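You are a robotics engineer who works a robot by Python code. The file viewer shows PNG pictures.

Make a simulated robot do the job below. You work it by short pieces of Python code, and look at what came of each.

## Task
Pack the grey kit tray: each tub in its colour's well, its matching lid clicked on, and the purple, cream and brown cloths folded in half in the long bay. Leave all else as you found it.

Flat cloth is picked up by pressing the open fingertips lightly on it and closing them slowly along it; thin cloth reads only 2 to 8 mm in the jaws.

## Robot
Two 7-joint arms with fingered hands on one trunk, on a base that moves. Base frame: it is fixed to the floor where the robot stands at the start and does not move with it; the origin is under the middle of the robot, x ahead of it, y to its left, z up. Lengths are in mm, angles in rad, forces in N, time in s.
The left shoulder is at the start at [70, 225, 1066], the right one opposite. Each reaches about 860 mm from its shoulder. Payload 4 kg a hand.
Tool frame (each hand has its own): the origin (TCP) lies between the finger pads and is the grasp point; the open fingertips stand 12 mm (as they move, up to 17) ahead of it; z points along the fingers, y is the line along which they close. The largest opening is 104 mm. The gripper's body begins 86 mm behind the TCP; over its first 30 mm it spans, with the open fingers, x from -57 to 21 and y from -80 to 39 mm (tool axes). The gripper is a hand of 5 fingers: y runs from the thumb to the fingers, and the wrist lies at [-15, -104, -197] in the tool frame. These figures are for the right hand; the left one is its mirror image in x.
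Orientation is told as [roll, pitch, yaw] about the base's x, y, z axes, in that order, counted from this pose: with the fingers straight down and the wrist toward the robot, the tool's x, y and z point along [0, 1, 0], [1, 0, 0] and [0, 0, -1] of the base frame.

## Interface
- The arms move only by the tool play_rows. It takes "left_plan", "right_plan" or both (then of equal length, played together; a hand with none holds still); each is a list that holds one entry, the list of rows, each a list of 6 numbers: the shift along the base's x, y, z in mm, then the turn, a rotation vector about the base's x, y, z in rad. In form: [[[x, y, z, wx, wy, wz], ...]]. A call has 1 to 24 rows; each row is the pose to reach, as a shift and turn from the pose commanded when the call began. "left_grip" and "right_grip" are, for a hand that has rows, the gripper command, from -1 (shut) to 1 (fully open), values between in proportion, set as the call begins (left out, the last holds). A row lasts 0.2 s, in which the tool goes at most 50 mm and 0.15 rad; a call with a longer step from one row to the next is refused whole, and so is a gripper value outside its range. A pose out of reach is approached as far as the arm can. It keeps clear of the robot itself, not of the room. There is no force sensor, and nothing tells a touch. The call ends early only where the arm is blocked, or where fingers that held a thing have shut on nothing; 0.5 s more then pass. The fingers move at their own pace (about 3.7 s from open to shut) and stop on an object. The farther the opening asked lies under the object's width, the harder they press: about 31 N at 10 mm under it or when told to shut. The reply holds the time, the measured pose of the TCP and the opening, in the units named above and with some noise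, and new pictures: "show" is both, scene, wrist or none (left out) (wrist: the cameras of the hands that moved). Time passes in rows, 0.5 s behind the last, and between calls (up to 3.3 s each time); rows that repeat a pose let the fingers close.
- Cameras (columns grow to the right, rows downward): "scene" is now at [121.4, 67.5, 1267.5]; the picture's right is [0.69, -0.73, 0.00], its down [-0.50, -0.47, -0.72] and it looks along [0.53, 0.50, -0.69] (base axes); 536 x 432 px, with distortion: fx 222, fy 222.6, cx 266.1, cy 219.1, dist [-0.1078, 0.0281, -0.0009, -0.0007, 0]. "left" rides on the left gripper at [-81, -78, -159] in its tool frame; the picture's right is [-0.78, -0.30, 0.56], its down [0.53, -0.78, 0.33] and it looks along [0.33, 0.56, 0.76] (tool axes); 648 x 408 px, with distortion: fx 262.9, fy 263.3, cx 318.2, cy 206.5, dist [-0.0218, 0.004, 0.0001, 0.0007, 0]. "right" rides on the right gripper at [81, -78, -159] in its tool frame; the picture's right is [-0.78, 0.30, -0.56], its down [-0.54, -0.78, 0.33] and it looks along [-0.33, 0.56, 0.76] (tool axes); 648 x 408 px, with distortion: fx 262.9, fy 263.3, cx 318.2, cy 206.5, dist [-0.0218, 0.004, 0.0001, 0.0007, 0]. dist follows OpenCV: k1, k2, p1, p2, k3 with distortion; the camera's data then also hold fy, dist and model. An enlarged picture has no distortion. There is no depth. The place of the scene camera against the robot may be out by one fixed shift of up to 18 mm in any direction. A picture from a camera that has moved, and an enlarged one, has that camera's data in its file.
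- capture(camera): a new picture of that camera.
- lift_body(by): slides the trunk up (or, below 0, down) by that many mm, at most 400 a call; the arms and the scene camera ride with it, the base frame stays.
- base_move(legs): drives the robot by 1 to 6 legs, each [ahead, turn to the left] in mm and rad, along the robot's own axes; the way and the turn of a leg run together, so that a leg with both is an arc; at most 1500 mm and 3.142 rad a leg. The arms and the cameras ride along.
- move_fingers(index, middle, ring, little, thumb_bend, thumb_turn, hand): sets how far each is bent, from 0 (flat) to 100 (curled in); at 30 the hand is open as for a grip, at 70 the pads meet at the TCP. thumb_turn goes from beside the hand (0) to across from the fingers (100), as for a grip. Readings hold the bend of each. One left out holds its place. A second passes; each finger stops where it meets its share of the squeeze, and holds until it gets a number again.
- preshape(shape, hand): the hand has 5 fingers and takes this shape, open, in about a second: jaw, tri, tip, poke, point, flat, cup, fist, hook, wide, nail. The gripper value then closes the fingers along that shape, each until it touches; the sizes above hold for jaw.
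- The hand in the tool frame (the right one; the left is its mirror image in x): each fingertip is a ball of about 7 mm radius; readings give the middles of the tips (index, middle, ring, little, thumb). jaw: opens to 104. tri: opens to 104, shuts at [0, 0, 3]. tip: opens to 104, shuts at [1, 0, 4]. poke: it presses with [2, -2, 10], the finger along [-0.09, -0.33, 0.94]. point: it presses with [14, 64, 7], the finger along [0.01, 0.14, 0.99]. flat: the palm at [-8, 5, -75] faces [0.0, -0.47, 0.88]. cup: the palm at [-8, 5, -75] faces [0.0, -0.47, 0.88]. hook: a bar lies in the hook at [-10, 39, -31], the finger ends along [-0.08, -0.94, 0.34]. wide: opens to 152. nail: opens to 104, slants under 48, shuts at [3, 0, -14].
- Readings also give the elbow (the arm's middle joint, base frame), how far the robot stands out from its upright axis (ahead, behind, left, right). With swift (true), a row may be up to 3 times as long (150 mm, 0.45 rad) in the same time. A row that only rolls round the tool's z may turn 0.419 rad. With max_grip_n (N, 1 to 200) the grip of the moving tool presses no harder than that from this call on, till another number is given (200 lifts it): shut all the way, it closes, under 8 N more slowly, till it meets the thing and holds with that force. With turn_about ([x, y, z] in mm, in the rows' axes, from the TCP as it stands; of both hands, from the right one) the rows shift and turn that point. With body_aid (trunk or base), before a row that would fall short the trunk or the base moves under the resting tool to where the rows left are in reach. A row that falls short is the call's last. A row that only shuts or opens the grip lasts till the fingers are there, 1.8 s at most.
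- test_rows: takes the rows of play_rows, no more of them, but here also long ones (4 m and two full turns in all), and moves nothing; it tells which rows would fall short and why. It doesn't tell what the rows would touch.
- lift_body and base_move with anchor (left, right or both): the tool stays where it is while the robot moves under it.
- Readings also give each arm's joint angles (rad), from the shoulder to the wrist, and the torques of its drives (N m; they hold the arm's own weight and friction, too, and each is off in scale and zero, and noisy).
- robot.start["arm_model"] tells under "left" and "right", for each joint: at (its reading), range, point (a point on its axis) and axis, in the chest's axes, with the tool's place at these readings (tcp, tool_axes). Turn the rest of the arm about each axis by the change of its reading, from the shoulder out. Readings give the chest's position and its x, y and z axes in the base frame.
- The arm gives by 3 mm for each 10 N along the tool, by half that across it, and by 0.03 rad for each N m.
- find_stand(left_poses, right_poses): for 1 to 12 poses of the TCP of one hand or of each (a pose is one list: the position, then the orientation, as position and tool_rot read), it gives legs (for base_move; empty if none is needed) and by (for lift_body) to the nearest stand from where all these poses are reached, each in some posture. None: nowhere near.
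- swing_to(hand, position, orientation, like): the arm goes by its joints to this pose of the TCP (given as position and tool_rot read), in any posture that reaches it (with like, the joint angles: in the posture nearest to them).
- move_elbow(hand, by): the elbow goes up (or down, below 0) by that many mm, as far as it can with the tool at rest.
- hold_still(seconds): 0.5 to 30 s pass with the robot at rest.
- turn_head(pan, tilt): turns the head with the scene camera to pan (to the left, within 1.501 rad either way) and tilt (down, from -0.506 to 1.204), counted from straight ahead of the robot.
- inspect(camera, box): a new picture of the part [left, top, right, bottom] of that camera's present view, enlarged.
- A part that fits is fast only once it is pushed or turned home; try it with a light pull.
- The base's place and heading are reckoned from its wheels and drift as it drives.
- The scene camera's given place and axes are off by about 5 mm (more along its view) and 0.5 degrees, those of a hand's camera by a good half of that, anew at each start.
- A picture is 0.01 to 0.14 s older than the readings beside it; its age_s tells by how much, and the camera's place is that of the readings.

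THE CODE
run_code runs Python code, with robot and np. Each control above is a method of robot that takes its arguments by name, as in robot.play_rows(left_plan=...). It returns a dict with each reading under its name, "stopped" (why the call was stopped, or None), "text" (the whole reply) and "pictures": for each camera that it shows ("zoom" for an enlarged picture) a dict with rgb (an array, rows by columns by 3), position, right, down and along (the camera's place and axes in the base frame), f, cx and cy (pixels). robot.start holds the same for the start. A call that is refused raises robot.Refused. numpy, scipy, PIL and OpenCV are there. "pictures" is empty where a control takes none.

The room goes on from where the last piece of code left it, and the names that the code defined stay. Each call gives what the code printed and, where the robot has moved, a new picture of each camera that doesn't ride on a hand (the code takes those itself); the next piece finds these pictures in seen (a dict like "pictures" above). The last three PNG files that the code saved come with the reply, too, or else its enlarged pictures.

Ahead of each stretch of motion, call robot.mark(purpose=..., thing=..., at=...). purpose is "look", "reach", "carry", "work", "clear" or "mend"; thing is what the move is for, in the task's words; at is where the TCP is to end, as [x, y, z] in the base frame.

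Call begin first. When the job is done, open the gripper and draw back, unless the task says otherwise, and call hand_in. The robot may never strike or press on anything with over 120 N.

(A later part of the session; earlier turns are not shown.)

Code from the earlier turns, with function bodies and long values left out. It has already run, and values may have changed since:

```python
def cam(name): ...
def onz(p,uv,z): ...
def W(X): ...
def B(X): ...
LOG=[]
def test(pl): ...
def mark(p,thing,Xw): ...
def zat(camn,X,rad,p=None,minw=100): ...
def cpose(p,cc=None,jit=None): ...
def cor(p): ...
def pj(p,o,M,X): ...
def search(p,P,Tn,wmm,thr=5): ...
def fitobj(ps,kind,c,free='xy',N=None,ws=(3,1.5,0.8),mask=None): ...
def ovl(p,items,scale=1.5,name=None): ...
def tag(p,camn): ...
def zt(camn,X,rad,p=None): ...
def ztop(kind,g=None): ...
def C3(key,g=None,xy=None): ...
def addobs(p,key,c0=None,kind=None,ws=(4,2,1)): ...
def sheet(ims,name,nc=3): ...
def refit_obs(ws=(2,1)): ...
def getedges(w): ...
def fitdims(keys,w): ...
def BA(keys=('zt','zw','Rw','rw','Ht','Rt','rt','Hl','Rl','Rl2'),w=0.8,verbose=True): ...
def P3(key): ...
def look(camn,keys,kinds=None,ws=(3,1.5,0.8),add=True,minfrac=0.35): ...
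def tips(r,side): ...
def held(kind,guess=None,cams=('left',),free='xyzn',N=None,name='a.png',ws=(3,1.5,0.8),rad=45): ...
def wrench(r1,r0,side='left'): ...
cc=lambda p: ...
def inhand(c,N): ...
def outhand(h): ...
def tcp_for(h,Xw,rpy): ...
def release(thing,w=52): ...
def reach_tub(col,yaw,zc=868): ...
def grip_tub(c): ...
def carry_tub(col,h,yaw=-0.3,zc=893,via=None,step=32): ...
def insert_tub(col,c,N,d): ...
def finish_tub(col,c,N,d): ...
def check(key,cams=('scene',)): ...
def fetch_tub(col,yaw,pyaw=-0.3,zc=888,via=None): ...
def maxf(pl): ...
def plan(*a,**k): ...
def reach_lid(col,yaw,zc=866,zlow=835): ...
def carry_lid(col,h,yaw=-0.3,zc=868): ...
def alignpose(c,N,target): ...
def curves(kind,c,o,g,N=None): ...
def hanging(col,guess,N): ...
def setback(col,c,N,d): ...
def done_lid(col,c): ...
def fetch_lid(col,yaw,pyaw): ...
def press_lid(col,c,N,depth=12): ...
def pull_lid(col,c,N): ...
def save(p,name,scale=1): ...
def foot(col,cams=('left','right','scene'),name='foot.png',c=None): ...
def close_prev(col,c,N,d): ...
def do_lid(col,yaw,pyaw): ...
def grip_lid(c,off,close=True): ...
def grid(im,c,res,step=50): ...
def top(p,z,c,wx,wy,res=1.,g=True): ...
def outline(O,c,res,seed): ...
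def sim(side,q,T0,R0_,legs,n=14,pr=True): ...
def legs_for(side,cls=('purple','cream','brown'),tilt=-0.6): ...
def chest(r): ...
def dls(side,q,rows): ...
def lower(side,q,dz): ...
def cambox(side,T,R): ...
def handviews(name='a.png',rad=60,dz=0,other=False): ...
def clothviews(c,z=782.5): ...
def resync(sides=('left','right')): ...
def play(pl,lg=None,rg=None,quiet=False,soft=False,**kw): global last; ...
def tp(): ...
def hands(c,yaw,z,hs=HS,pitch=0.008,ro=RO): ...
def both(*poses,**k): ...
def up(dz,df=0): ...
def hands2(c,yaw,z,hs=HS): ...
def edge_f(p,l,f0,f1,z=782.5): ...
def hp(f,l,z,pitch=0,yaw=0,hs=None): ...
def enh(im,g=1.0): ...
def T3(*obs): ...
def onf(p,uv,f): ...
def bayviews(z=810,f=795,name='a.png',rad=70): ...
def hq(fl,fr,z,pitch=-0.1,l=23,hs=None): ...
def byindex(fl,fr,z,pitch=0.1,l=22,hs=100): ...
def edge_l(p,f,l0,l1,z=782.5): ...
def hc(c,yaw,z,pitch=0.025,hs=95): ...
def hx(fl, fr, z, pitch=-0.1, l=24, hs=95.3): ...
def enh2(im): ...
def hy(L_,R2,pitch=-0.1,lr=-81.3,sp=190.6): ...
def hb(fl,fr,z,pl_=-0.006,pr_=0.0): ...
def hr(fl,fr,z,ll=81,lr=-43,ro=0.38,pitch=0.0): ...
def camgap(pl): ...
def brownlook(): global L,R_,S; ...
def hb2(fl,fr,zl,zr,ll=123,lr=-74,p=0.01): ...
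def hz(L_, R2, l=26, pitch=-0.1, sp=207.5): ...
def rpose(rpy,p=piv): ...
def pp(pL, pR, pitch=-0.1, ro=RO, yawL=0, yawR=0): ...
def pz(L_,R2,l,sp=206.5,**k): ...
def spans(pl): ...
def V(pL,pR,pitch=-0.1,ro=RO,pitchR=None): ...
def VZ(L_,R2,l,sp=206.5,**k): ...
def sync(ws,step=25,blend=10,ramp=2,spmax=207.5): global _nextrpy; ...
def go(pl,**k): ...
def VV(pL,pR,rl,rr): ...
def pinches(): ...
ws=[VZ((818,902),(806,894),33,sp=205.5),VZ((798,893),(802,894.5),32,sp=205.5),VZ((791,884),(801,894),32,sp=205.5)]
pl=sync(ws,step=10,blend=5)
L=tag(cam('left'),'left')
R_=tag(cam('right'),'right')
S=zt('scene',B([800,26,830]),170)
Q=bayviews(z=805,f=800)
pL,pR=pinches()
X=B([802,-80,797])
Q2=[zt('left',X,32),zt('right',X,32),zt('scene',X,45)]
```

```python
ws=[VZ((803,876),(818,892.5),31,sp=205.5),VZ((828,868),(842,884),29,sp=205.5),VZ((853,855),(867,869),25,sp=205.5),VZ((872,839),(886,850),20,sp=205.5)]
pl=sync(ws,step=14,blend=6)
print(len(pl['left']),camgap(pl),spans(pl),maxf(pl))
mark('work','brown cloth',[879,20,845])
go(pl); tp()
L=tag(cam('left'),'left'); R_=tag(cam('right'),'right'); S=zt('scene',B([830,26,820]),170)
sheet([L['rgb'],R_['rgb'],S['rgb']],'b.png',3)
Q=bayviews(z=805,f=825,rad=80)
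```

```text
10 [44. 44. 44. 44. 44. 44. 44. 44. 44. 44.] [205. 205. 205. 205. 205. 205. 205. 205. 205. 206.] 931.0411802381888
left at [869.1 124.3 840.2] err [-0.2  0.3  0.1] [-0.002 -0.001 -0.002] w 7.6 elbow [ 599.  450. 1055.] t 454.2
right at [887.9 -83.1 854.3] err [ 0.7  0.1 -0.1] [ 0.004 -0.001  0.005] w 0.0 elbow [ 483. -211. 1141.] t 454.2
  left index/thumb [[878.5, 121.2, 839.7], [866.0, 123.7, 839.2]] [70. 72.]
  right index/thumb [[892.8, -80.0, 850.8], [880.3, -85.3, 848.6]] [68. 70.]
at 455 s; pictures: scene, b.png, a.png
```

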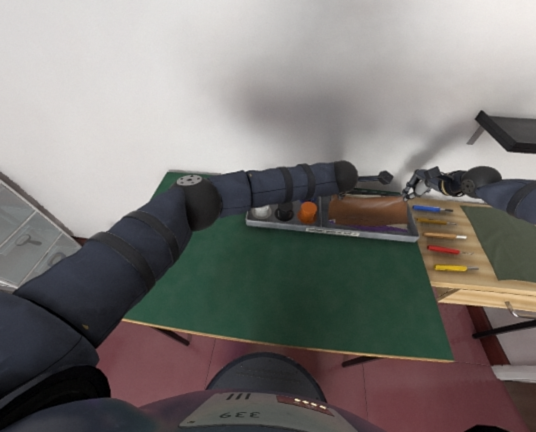

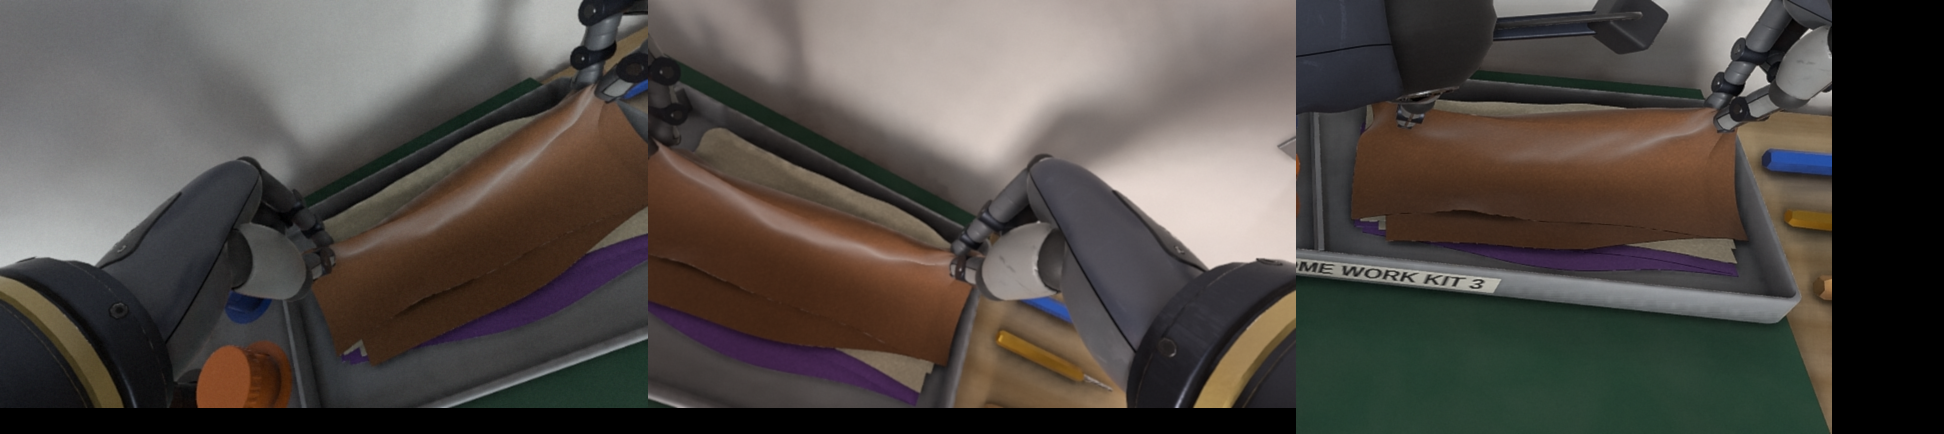

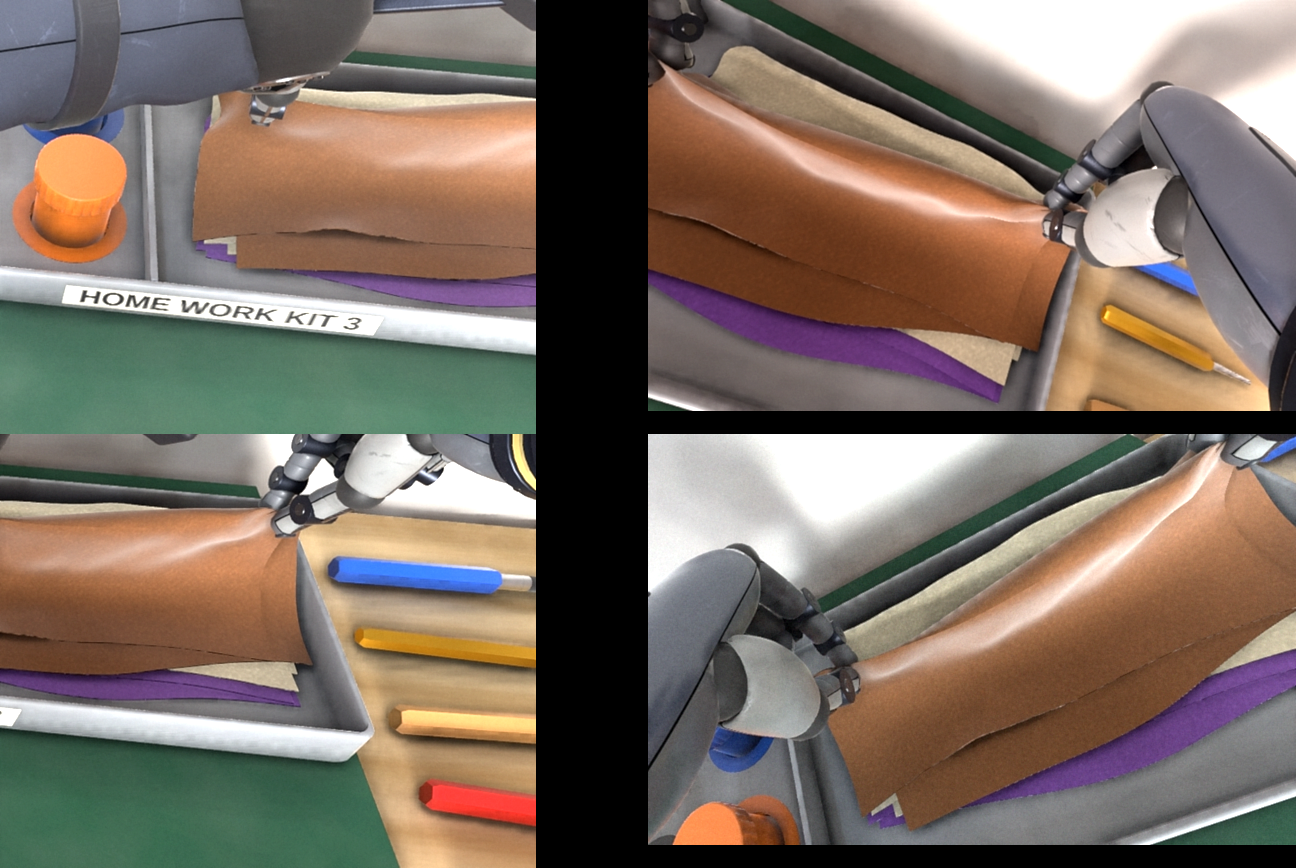

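```python
pL,pR=pinches()
for nm,o,p in (('L near',((Q[0],(192,240)),(Q[3],(868-648,815-434))),pL),('L far',((Q[0],(237,268)),(Q[3],(909-648,830-434))),pL),
             ('R near',((Q[2],(268,661-434)),(Q[1],(1007-648,340))),pR),('R far',((Q[2],(313,665-434)),(Q[1],(1038-648,350))),pR)):
    X,res=T3(*o); print(nm,X,res,(X-p).round(1),np.linalg.norm(X-p).round(1))
sheet([top(p,791,(850,25),200,340,0.55) for p in (L,R_,S)],'b.png',3)
```

```text
L near [814.1 150.8 784.7] [1.7, 1.7] [-57.7  28.2 -54.4] 84.1
L far [798.8 129.  785.6] [0.3, 0.3] [-73.    6.4 -53.5] 90.7
R near [829.8 -95.4 784.7] [1.7, 1.7] [-56.9 -13.1 -65.2] 87.6
R far [ 829.8 -117.9  786. ] [0.3, 0.3] [-56.9 -35.6 -63.9] 92.7
at 455 s; pictures: b.png
```

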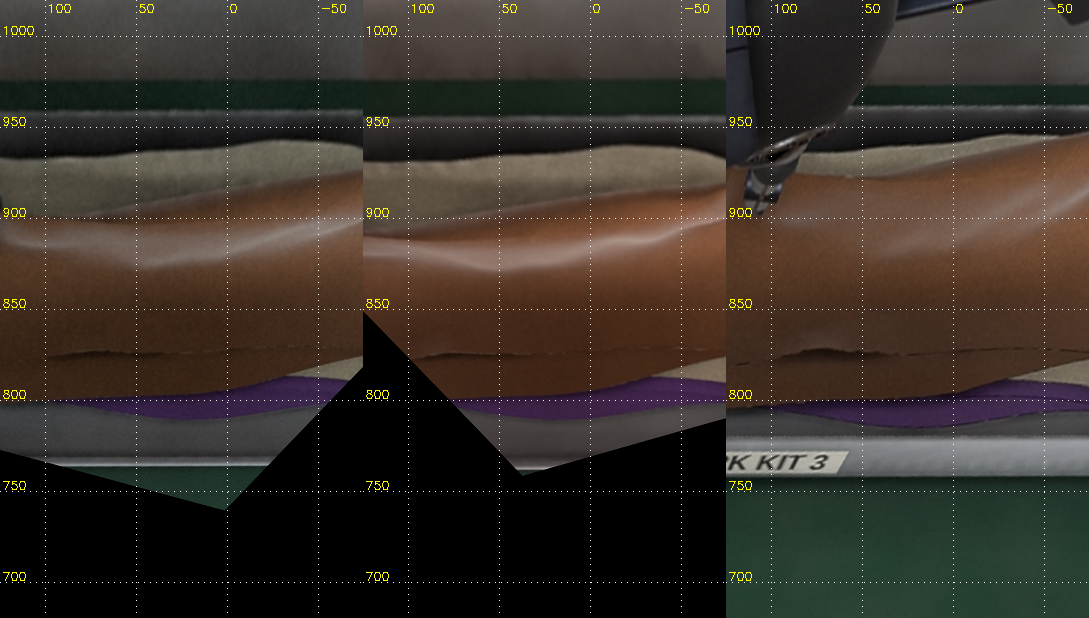

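```python
ws=[VZ((843,866),(857,881),25,sp=205.5),VZ((819,886),(831,903),30,sp=205.5),VZ((791,886),(795,902),33,sp=205.5)]
pl=sync(ws,step=16,blend=6)
print(len(pl['left']),camgap(pl),spans(pl))
mark('mend','brown cloth',[793,33,894])
go(pl); tp()
L=tag(cam('left'),'left'); R_=tag(cam('right'),'right'); S=zt('scene',B([800,26,830]),170)
sheet([L['rgb'],R_['rgb'],S['rgb']],'b.png',3)
Q=bayviews(z=805,f=800)
```

```text
10 [44. 44. 44. 44. 44. 44. 44. 44. 44. 44.] [205. 205. 205. 205. 205. 205. 205. 205. 205. 206.]
left at [788.  137.2 886.9] err [-0.2  0.1 -0.2] [-0.002 -0.001  0.   ] w 7.6 elbow [ 608.  497. 1069.] t 457.0
right at [796.3 -70.1 906. ] err [ 0.1  0.1 -0.4] [ 0.004 -0.001  0.005] w 0.0 elbow [ 400. -254. 1159.] t 457.0
  left index/thumb [[797.4, 134.1, 886.4], [784.9, 136.6, 885.9]] [70. 72.]
  right index/thumb [[801.2, -67.0, 902.5], [789.2, -73.1, 901.1]] [68. 70.]
at 458 s; pictures: scene, b.png, a.png
```

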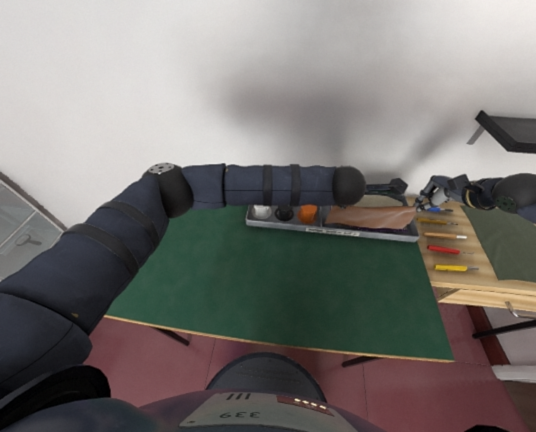

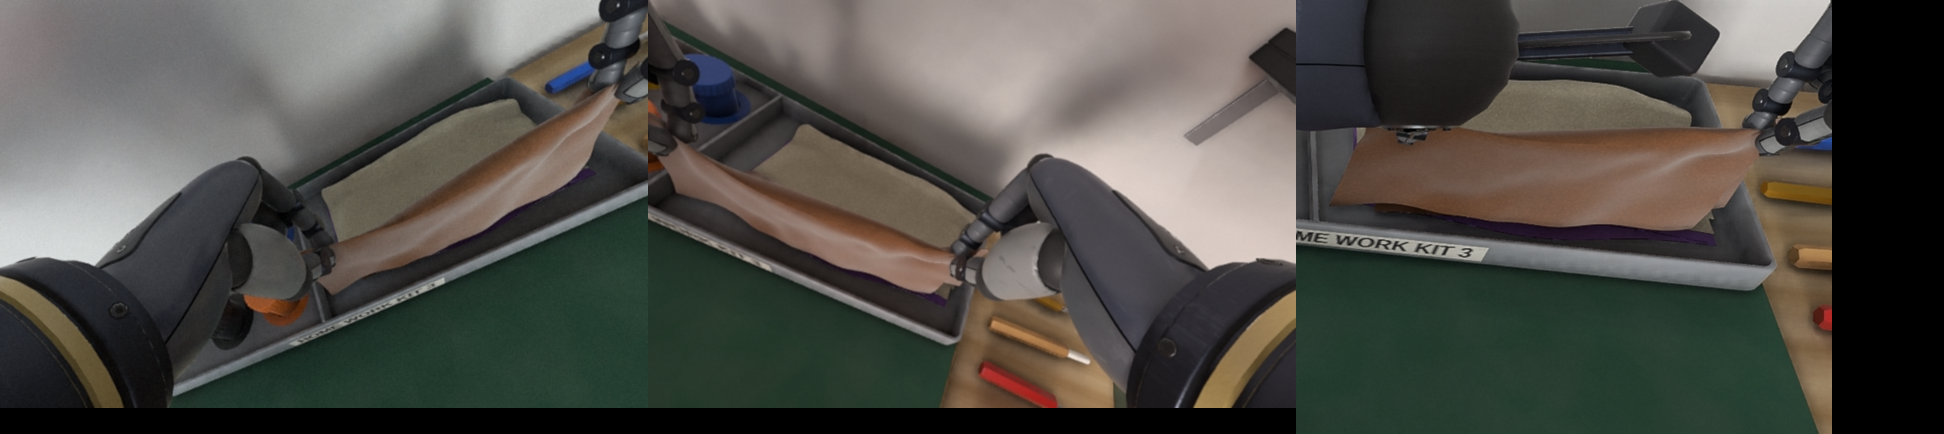

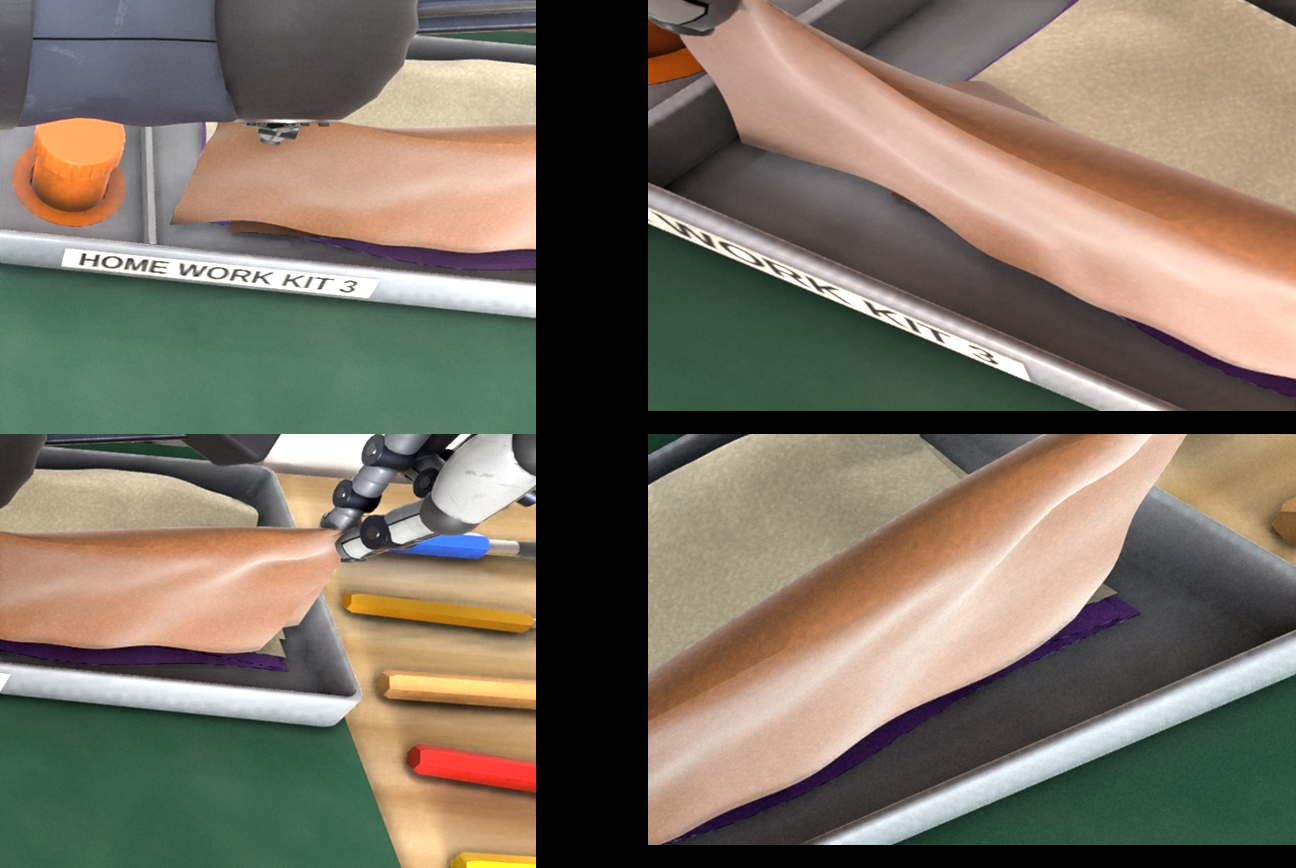

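```python
ws=[VZ((791,925),(786,912),34,sp=205),VZ((789,953),(779,917),35,sp=205),VZ((787,943),(775,906),35,sp=205),VZ((812,927),(790,893.5),35,sp=205),VZ((833,904),(806,890),35,sp=205),
    VZ((818,902),(805,893.5),34,sp=205),VZ((798,893),(802,894),33,sp=205),VZ((792,884),(801,893.5),33,sp=205)]
pl=sync(ws,step=13,blend=4)
print(len(pl['left']),camgap(pl),spans(pl))
mark('mend','brown cloth',[796,33,889])
go(pl); tp()
L=tag(cam('left'),'left'); R_=tag(cam('right'),'right'); S=zt('scene',B([800,26,830]),170)
sheet([L['rgb'],R_['rgb'],S['rgb']],'b.png',3)
Q=bayviews(z=805,f=800)
```

```text
16 [44. 44. 44. 44. 43. 41. 41. 40. 40. 41. 42. 43. 44. 44. 44. 44.] [205. 205. 205. 205. 205. 205. 205. 205. 205. 205. 205. 205. 205. 205. 205. 205.]
left at [789.  136.7 884.7] err [-0.3 -0.3 -0.4] [-0.002 -0.001  0.   ] w 7.6 elbow [ 608.  496. 1069.] t 461.1
right at [802.3 -70.6 897.8] err [ 0.1 -0.5 -0.1] [ 0.004 -0.001  0.005] w 0.0 elbow [ 407. -251. 1156.] t 461.1
  left index/thumb [[798.4, 133.6, 884.2], [785.9, 136.1, 883.7]] [70. 72.]
  right index/thumb [[807.2, -67.5, 894.3], [795.2, -73.7, 892.9]] [68. 70.]
at 461 s; pictures: scene, b.png, a.png
```

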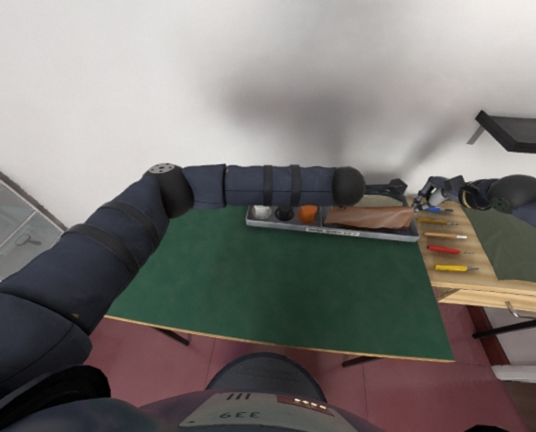

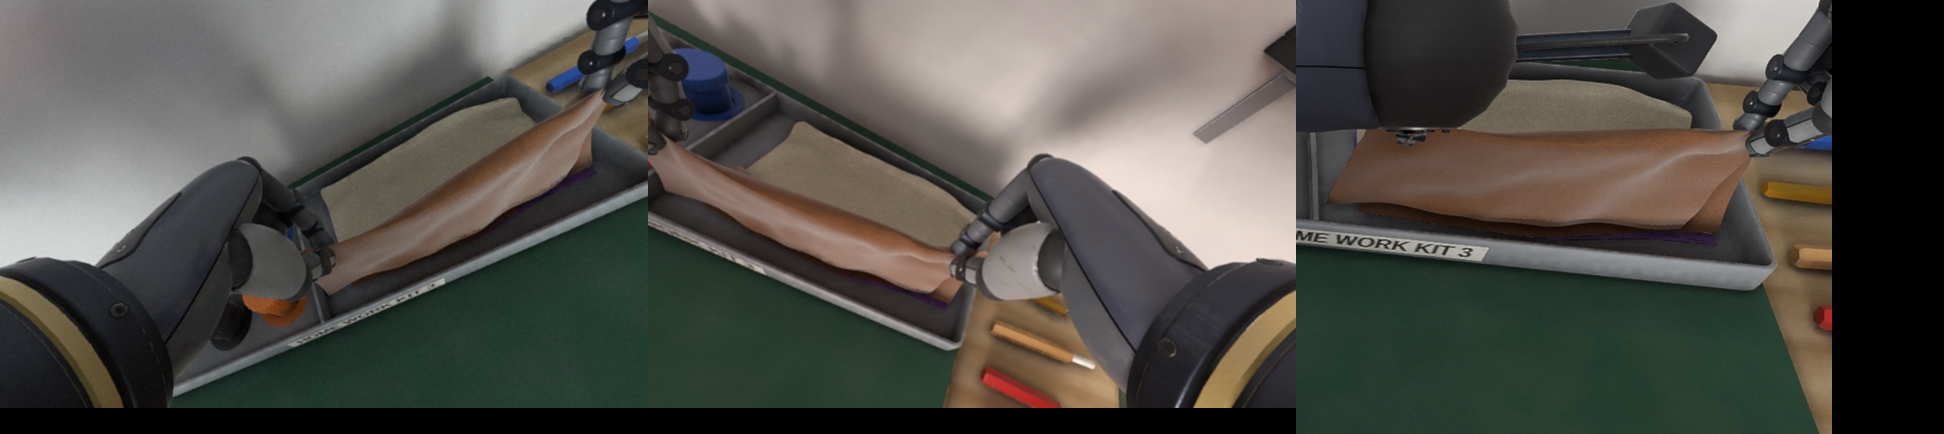

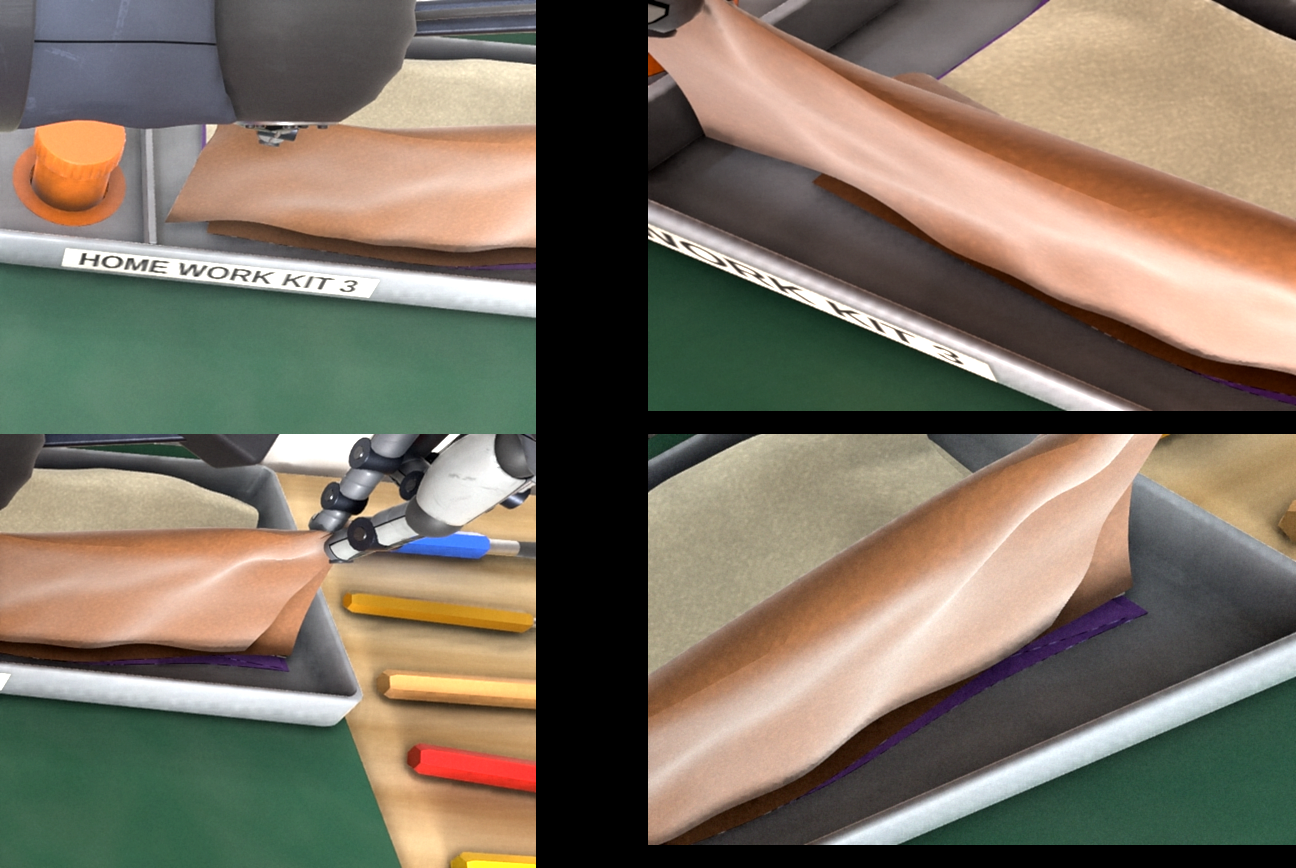

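```python
pL,pR=pinches()
for nm,o,p in (('L near',((Q[0],(165,220)),(Q[1],(706-648,136))),pL),('L far',((Q[0],(208,233)),(Q[1],(813-648,182))),pL),
             ('R near',((Q[2],(248,650-434)),(Q[3],(1050-648,626-434))),pR),('R far',((Q[2],(292,656-434)),(Q[3],(1132-648,591-434))),pR)):
    X,res=T3(*o); print(nm,X,res,(X-p).round(1),np.linalg.norm(X-p).round(1))
from scipy.optimize import brentq
def reach(Lf,h,mu=0.4):
    if h>=Lf: return 0.
    s=brentq(lambda s:s+np.sqrt(h*h+2*h*mu*s)-Lf,1e-6,Lf); a=mu*s
    return s+a*np.arccosh(1+h/a)
for h in (95,90,85,80,70,60,50,40,30,25,20,15): print(h,round(reach(90,h)),round(reach(101,h)))
```

```text
L near [792.9 168.3 795.2] [0.6, 0.6] [  1.2  33.3 -88.4] 94.4
L far [795.5 143.5 785.8] [0.3, 0.3] [  3.8   8.5 -97.8] 98.2
R near [806.4 -79.5 790.8] [0.5, 0.5] [   5.3   -9.7 -102.6] 103.2
R far [ 806.3 -104.5  789.6] [0.3, 0.3] [   5.2  -34.7 -103.8] 109.6
95 0 12
90 0 21
85 10 28
80 19 35
70 33 48
60 46 60
50 57 70
40 67 79
30 75 87
25 79 90
20 82 93
15 85 96
at 461 s; pictures: none, as the robot has not moved
```

```python
ws=[VZ((799,877),(811,888),33,sp=205),VZ((812,869),(826,879),33,sp=205),VZ((826,859),(841,868),32,sp=205),VZ((839,849),(855,857),30,sp=205),VZ((850,839),(868,846),28,sp=205),VZ((860,829),(879,835),26,sp=205)]
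pl=sync(ws,step=13,blend=5)
print(len(pl['left']),camgap(pl),spans(pl),maxf(pl))
mark('work','brown cloth',[870,26,832])
go(pl); tp()
L=tag(cam('left'),'left'); R_=tag(cam('right'),'right'); S=zt('scene',B([830,26,820]),170)
sheet([L['rgb'],R_['rgb'],S['rgb']],'b.png',3)
Q=[zt('scene',B([830,125,800]),70),zt('left',B([830,125,800]),70),zt('scene',B([835,-75,800]),70),zt('right',B([835,-75,800]),70)]
sheet([enh(p['rgb']) for p in Q],'a.png',2)
```

```text
10 [44. 44. 44. 44. 44. 44. 43. 43. 43. 43.] [205. 205. 205. 205. 205. 205. 205. 205. 205. 205.] 919.0411802381902
left at [857.1 130.1 830.2] err [-0.2  0.4  0.1] [-0.002 -0.001 -0.002] w 7.6 elbow [ 600.  462. 1052.] t 463.8
right at [879.8 -76.8 839.1] err [-0.4  0.1 -0.3] [ 0.004 -0.001  0.005] w 0.0 elbow [ 482. -212. 1140.] t 463.8
  left index/thumb [[866.5, 127.0, 829.7], [854.0, 129.5, 829.2]] [70. 72.]
  right index/thumb [[884.7, -73.7, 835.6], [872.7, -79.8, 834.2]] [68. 70.]
at 464 s; pictures: scene, b.png, a.png
```

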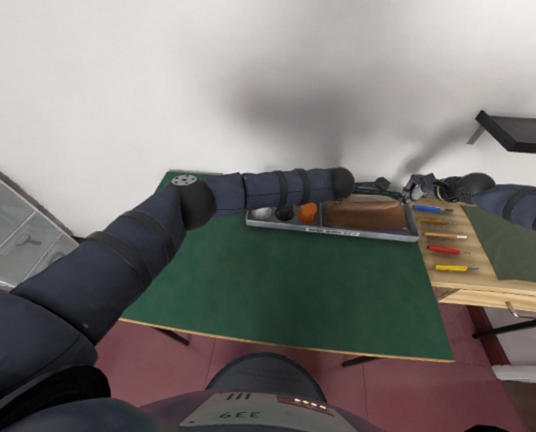

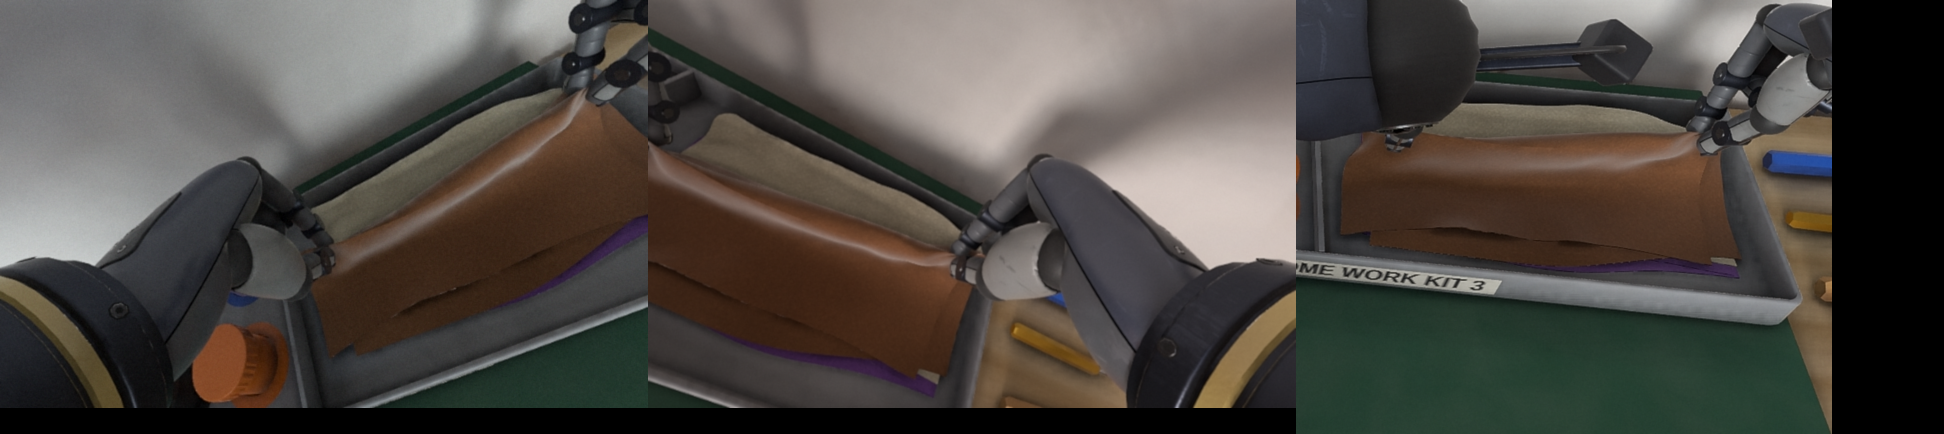

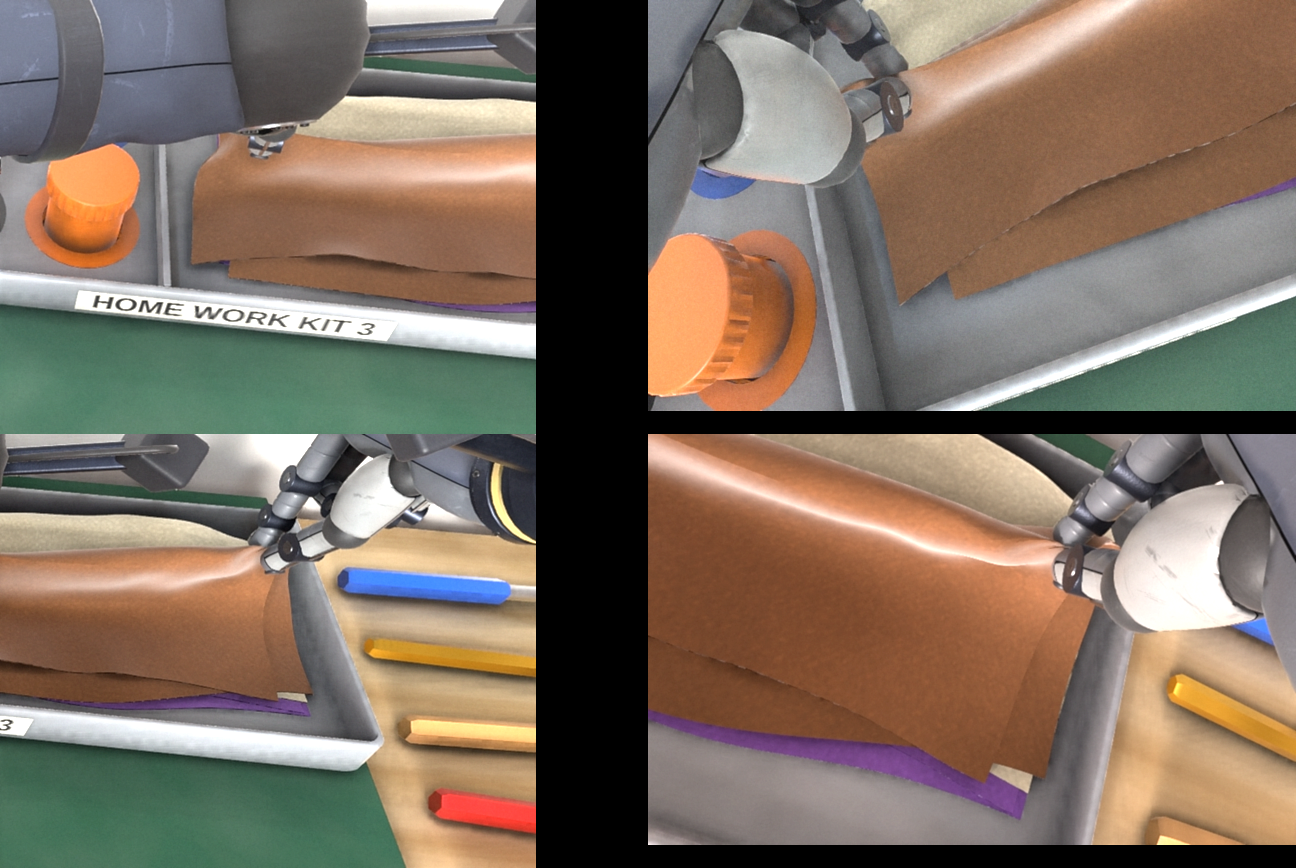

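```python
pL,pR=pinches()
for nm,o,p in (('L near',((Q[0],(191,263)),(Q[1],(901-648,305))),pL),('L far',((Q[0],(228,277)),(Q[1],(957-648,298))),pL),
             ('R near',((Q[2],(276,700-434)),(Q[3],(984-648,782-434))),pR),('R far',((Q[2],(312,694-434)),(Q[3],(1046-648,778-434))),pR)):
    X,res=T3(*o); print(nm,X,res,(X-p).round(1),np.linalg.norm(X-p).round(1))
sheet([enh(top(p,789,(850,25),320,220,0.5)) for p in (L,R_,S)],'b.png',3)
```

```text
L near [799.4 160.3 787.4] [0.4, 0.4] [-60.4  31.9 -41.7] 80.0
L far [795.4 140.1 783.8] [0.3, 0.3] [-64.4  11.7 -45.3] 79.6
R near [805.  -84.5 789. ] [0.4, 0.4] [-73.6  -8.6 -45.7] 87.1
R far [ 813.3 -107.4  787.6] [0.5, 0.5] [-65.3 -31.5 -47.1] 86.5
at 464 s; pictures: b.png
```

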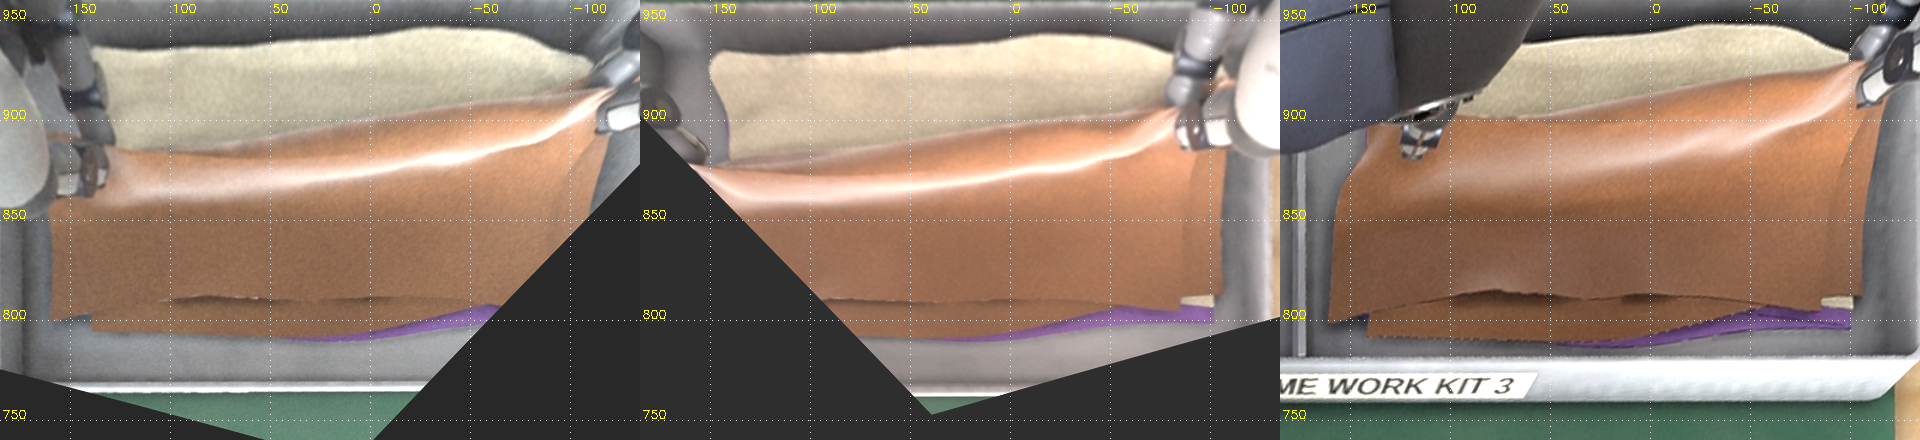

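```python
ws=[VZ((868,820),(889,824),26,sp=205),VZ((874,812),(896,816),25,sp=205),VZ((875,811),(899,815),12,sp=205)]
pl=sync(ws,step=9,blend=4)
print(len(pl['left']),camgap(pl),spans(pl),maxf(pl))
mark('work','brown cloth',[887,12,813])
go(pl); tp()
L=tag(cam('left'),'left'); R_=tag(cam('right'),'right'); S=zt('scene',B([840,26,810]),170)
Q=[zt('scene',B([835,120,800]),70),zt('left',B([835,120,800]),70),zt('scene',B([845,-80,800]),70),zt('right',B([845,-80,800]),70)]
sheet([enh(p['rgb']) for p in Q],'a.png',2)
sheet([enh(top(p,789,(850,25),320,220,0.5)) for p in (L,R_,S)],'b.png',3)
```

```text
7 [43. 43. 43. 43. 43. 43. 43.] [205. 205. 205. 205. 205. 205. 205.] 934.0411802381916
left at [871.7 115.7 811.7] err [-0.6  0.3 -0.4] [-0.002 -0.001 -0.002] w 7.6 elbow [ 592.  433. 1045.] t 465.6
right at [900.  -90.9 818.8] err [-0.2 -0.3 -0.6] [ 0.004 -0.001  0.005] w 0.0 elbow [ 498. -199. 1123.] t 465.6
  left index/thumb [[881.1, 112.6, 811.2], [868.6, 115.2, 810.7]] [70. 72.]
  right index/thumb [[904.9, -87.8, 815.3], [892.9, -93.9, 813.9]] [68. 70.]
at 466 s; pictures: scene, a.png, b.png
```

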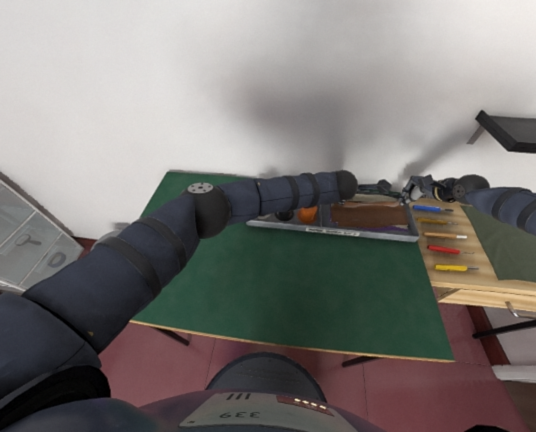

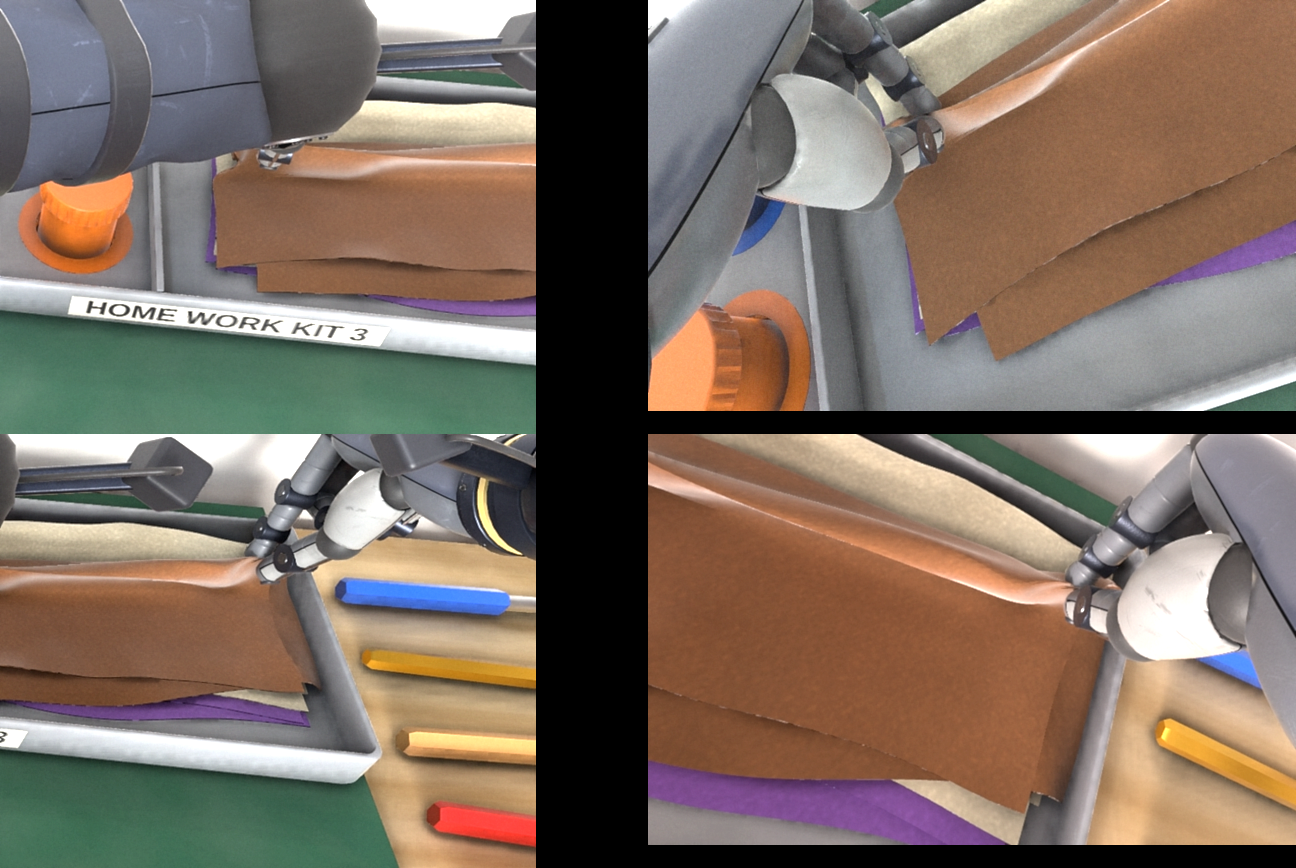

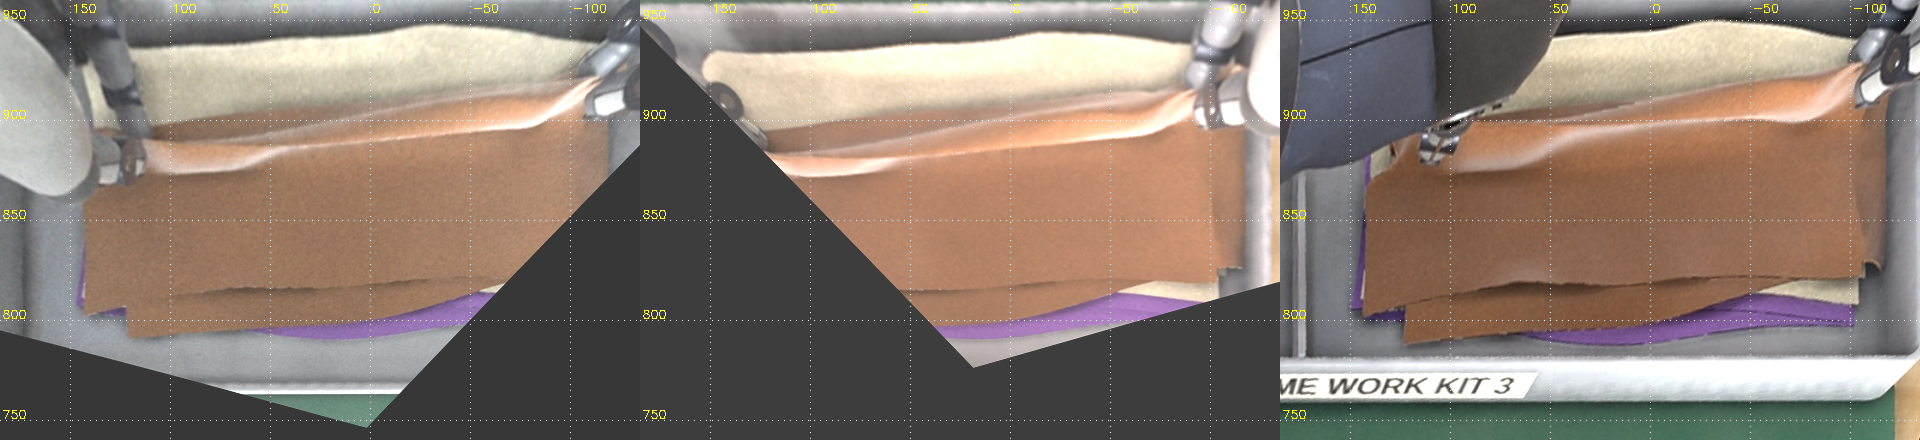

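```python
rows=set()
for r in LOG[-75:]:
    if 'right_fingertips' in r:
        ft=np.array(r['right_fingertips']); rows.add((round(float(r['right_gripper_width'])),tuple(ft[0].round(1)),tuple(ft[4].round(1)),tuple(ft[1].round(0)),tuple(np.array(r['right_bend']).round()[[0,1,4]])))
for x in sorted(rows): print(x[0],[np.array(y).tolist() for y in x[1:]])
X=B([902,-92,812])
Q2=[zt('left',X,35),zt('right',X,35),zt('scene',X,45)]
sheet([enh(p['rgb']) for p in Q2],'c.png',3)
```

```text
0 [[0.7, 5.3, 3.8], [0.4, -8.7, 3.5], [-9.0, -4.0, -50.0], [67.0, 95.0, 70.0]]
0 [[0.8, 5.4, 4.4], [-1.2, -8.2, 3.6], [-9.0, -2.0, -59.0], [68.0, 100.0, 70.0]]
0 [[1.0, 5.9, 5.0], [-1.3, -8.4, 3.8], [-8.0, -2.0, -58.0], [67.0, 100.0, 70.0]]
0 [[1.1, 4.9, 5.0], [-1.2, -8.2, 3.6], [-9.0, -2.0, -59.0], [67.0, 100.0, 70.0]]
0 [[1.1, 4.9, 5.0], [-1.2, -8.2, 3.6], [-9.0, -2.0, -59.0], [68.0, 100.0, 70.0]]
0 [[1.2, 5.5, 6.0], [-0.3, -8.0, 4.3], [-9.0, -2.0, -59.0], [68.0, 100.0, 70.0]]
0 [[1.2, 5.5, 6.0], [0.4, -8.7, 3.5], [-9.0, -2.0, -59.0], [68.0, 100.0, 70.0]]
0 [[1.7, 6.5, 4.9], [-0.5, -3.0, 3.8], [-9.0, -3.0, -49.0], [67.0, 94.0, 32.0]]
0 [[2.2, 4.5, 4.5], [-3.8, -7.6, 3.5], [-9.0, -2.0, -59.0], [68.0, 100.0, 70.0]]
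0 [[2.2, 4.5, 4.5], [-3.1, -8.2, 4.4], [-9.0, -2.0, -59.0], [68.0, 100.0, 70.0]]
0 [[2.5, -2.5, 1.8], [-7.9, 2.3, 1.4], [-9.0, -3.0, -55.0], [72.0, 98.0, 70.0]]
0 [[4.1, -10.9, -2.0], [-6.3, 1.5, -1.1], [-9.0, -2.0, -59.0], [75.0, 100.0, 74.0]]
0 [[4.8, -12.0, -2.5], [-6.0, 2.6, -2.4], [-9.0, -3.0, -54.0], [75.0, 97.0, 75.0]]
9 [[-0.4, 17.4, 3.1], [0.4, 2.5, 1.0], [-8.0, -3.0, -60.0], [63.0, 100.0, 70.0]]
9 [[0.0, 15.7, 2.9], [0.4, 2.5, 1.0], [-8.0, -3.0, -60.0], [63.0, 100.0, 70.0]]
9 [[0.0, 17.0, 2.9], [0.4, 2.5, 1.0], [-8.0, -3.0, -60.0], [63.0, 100.0, 70.0]]
10 [[0.9, 16.8, 2.6], [0.4, 2.5, 1.0], [-8.0, -3.0, -60.0], [63.0, 100.0, 70.0]]
11 [[0.4, 16.2, 3.0], [0.4, 2.5, 1.0], [-8.0, -3.0, -60.0], [63.0, 100.0, 70.0]]
12 [[0.1, 16.5, 2.4], [-0.1, 1.9, 0.5], [-8.0, -3.0, -60.0], [64.0, 100.0, 71.0]]
14 [[0.2, 13.9, 3.9], [-0.1, -15.5, 3.4], [-9.0, -4.0, -47.0], [63.0, 93.0, 64.0]]
14 [[0.2, 13.9, 3.9], [-0.1, -15.5, 3.4], [-9.0, -4.0, -47.0], [64.0, 93.0, 65.0]]
15 [[0.2, 13.9, 3.9], [-0.1, -15.5, 3.4], [-9.0, -4.0, -47.0], [64.0, 93.0, 64.0]]
16 [[-0.1, 17.3, 3.6], [0.4, -12.2, 1.6], [-9.0, -4.0, -47.0], [62.0, 93.0, 65.0]]
16 [[-0.1, 21.3, 3.6], [1.7, -9.5, 3.6], [-8.0, -5.0, -47.0], [59.0, 93.0, 69.0]]
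17 [[-0.6, 29.6, 4.4], [4.3, -2.0, 1.4], [-9.0, -4.0, -47.0], [52.0, 93.0, 73.0]]
17 [[-0.1, 22.3, 3.9], [2.0, -8.8, 2.5], [-8.0, -5.0, -47.0], [58.0, 93.0, 69.0]]
25 [[-0.1, 19.5, 3.7], [0.0, -20.9, 2.4], [-9.0, -4.0, -47.0], [60.0, 93.0, 60.0]]
27 [[-0.1, 19.5, 3.7], [-0.8, -21.7, 3.1], [-9.0, -4.0, -47.0], [60.0, 93.0, 59.0]]
27 [[0.1, 22.8, 4.0], [-0.2, -19.5, 5.6], [-8.0, -5.0, -47.0], [57.0, 93.0, 66.0]]
29 [[0.1, 22.8, 4.0], [-0.6, -23.1, 3.4], [-8.0, -5.0, -47.0], [57.0, 93.0, 59.0]]
31 [[-0.2, 22.4, 4.1], [0.0, -23.9, 3.1], [-8.0, -5.0, -47.0], [58.0, 93.0, 57.0]]
38 [[-0.5, 26.2, 4.1], [0.2, -27.3, 3.2], [-8.0, -5.0, -47.0], [54.0, 93.0, 55.0]]
39 [[-0.7, 31.2, 3.8], [1.0, -22.6, 4.0], [-9.0, -4.0, -47.0], [51.0, 93.0, 61.0]]
39 [[0.1, 35.7, 3.7], [1.6, -17.7, 2.8], [-9.0, -4.0, -47.0], [47.0, 93.0, 60.0]]
46 [[-0.7, 31.2, 3.8], [-0.2, -31.6, 2.3], [-9.0, -4.0, -47.0], [51.0, 93.0, 52.0]]
58 [[0.1, 35.7, 3.7], [-0.4, -37.0, 2.4], [-9.0, -4.0, -47.0], [47.0, 93.0, 48.0]]
58 [[0.7, 36.3, 4.5], [0.2, -36.6, 2.7], [-8.0, -4.0, -48.0], [47.0, 93.0, 47.0]]
59 [[0.7, 36.3, 4.5], [0.2, -36.6, 2.7], [-8.0, -4.0, -48.0], [47.0, 93.0, 47.0]]
60 [[0.1, 35.7, 3.7], [-0.1, -39.1, 3.2], [-9.0, -4.0, -47.0], [47.0, 93.0, 45.0]]
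60 [[0.7, 36.3, 4.5], [0.2, -36.6, 2.7], [-8.0, -4.0, -48.0], [47.0, 93.0, 47.0]]
61 [[0.1, 35.7, 3.7], [-0.1, -40.5, 2.5], [-9.0, -4.0, -47.0], [47.0, 93.0, 44.0]]
at 466 s; pictures: c.png
```

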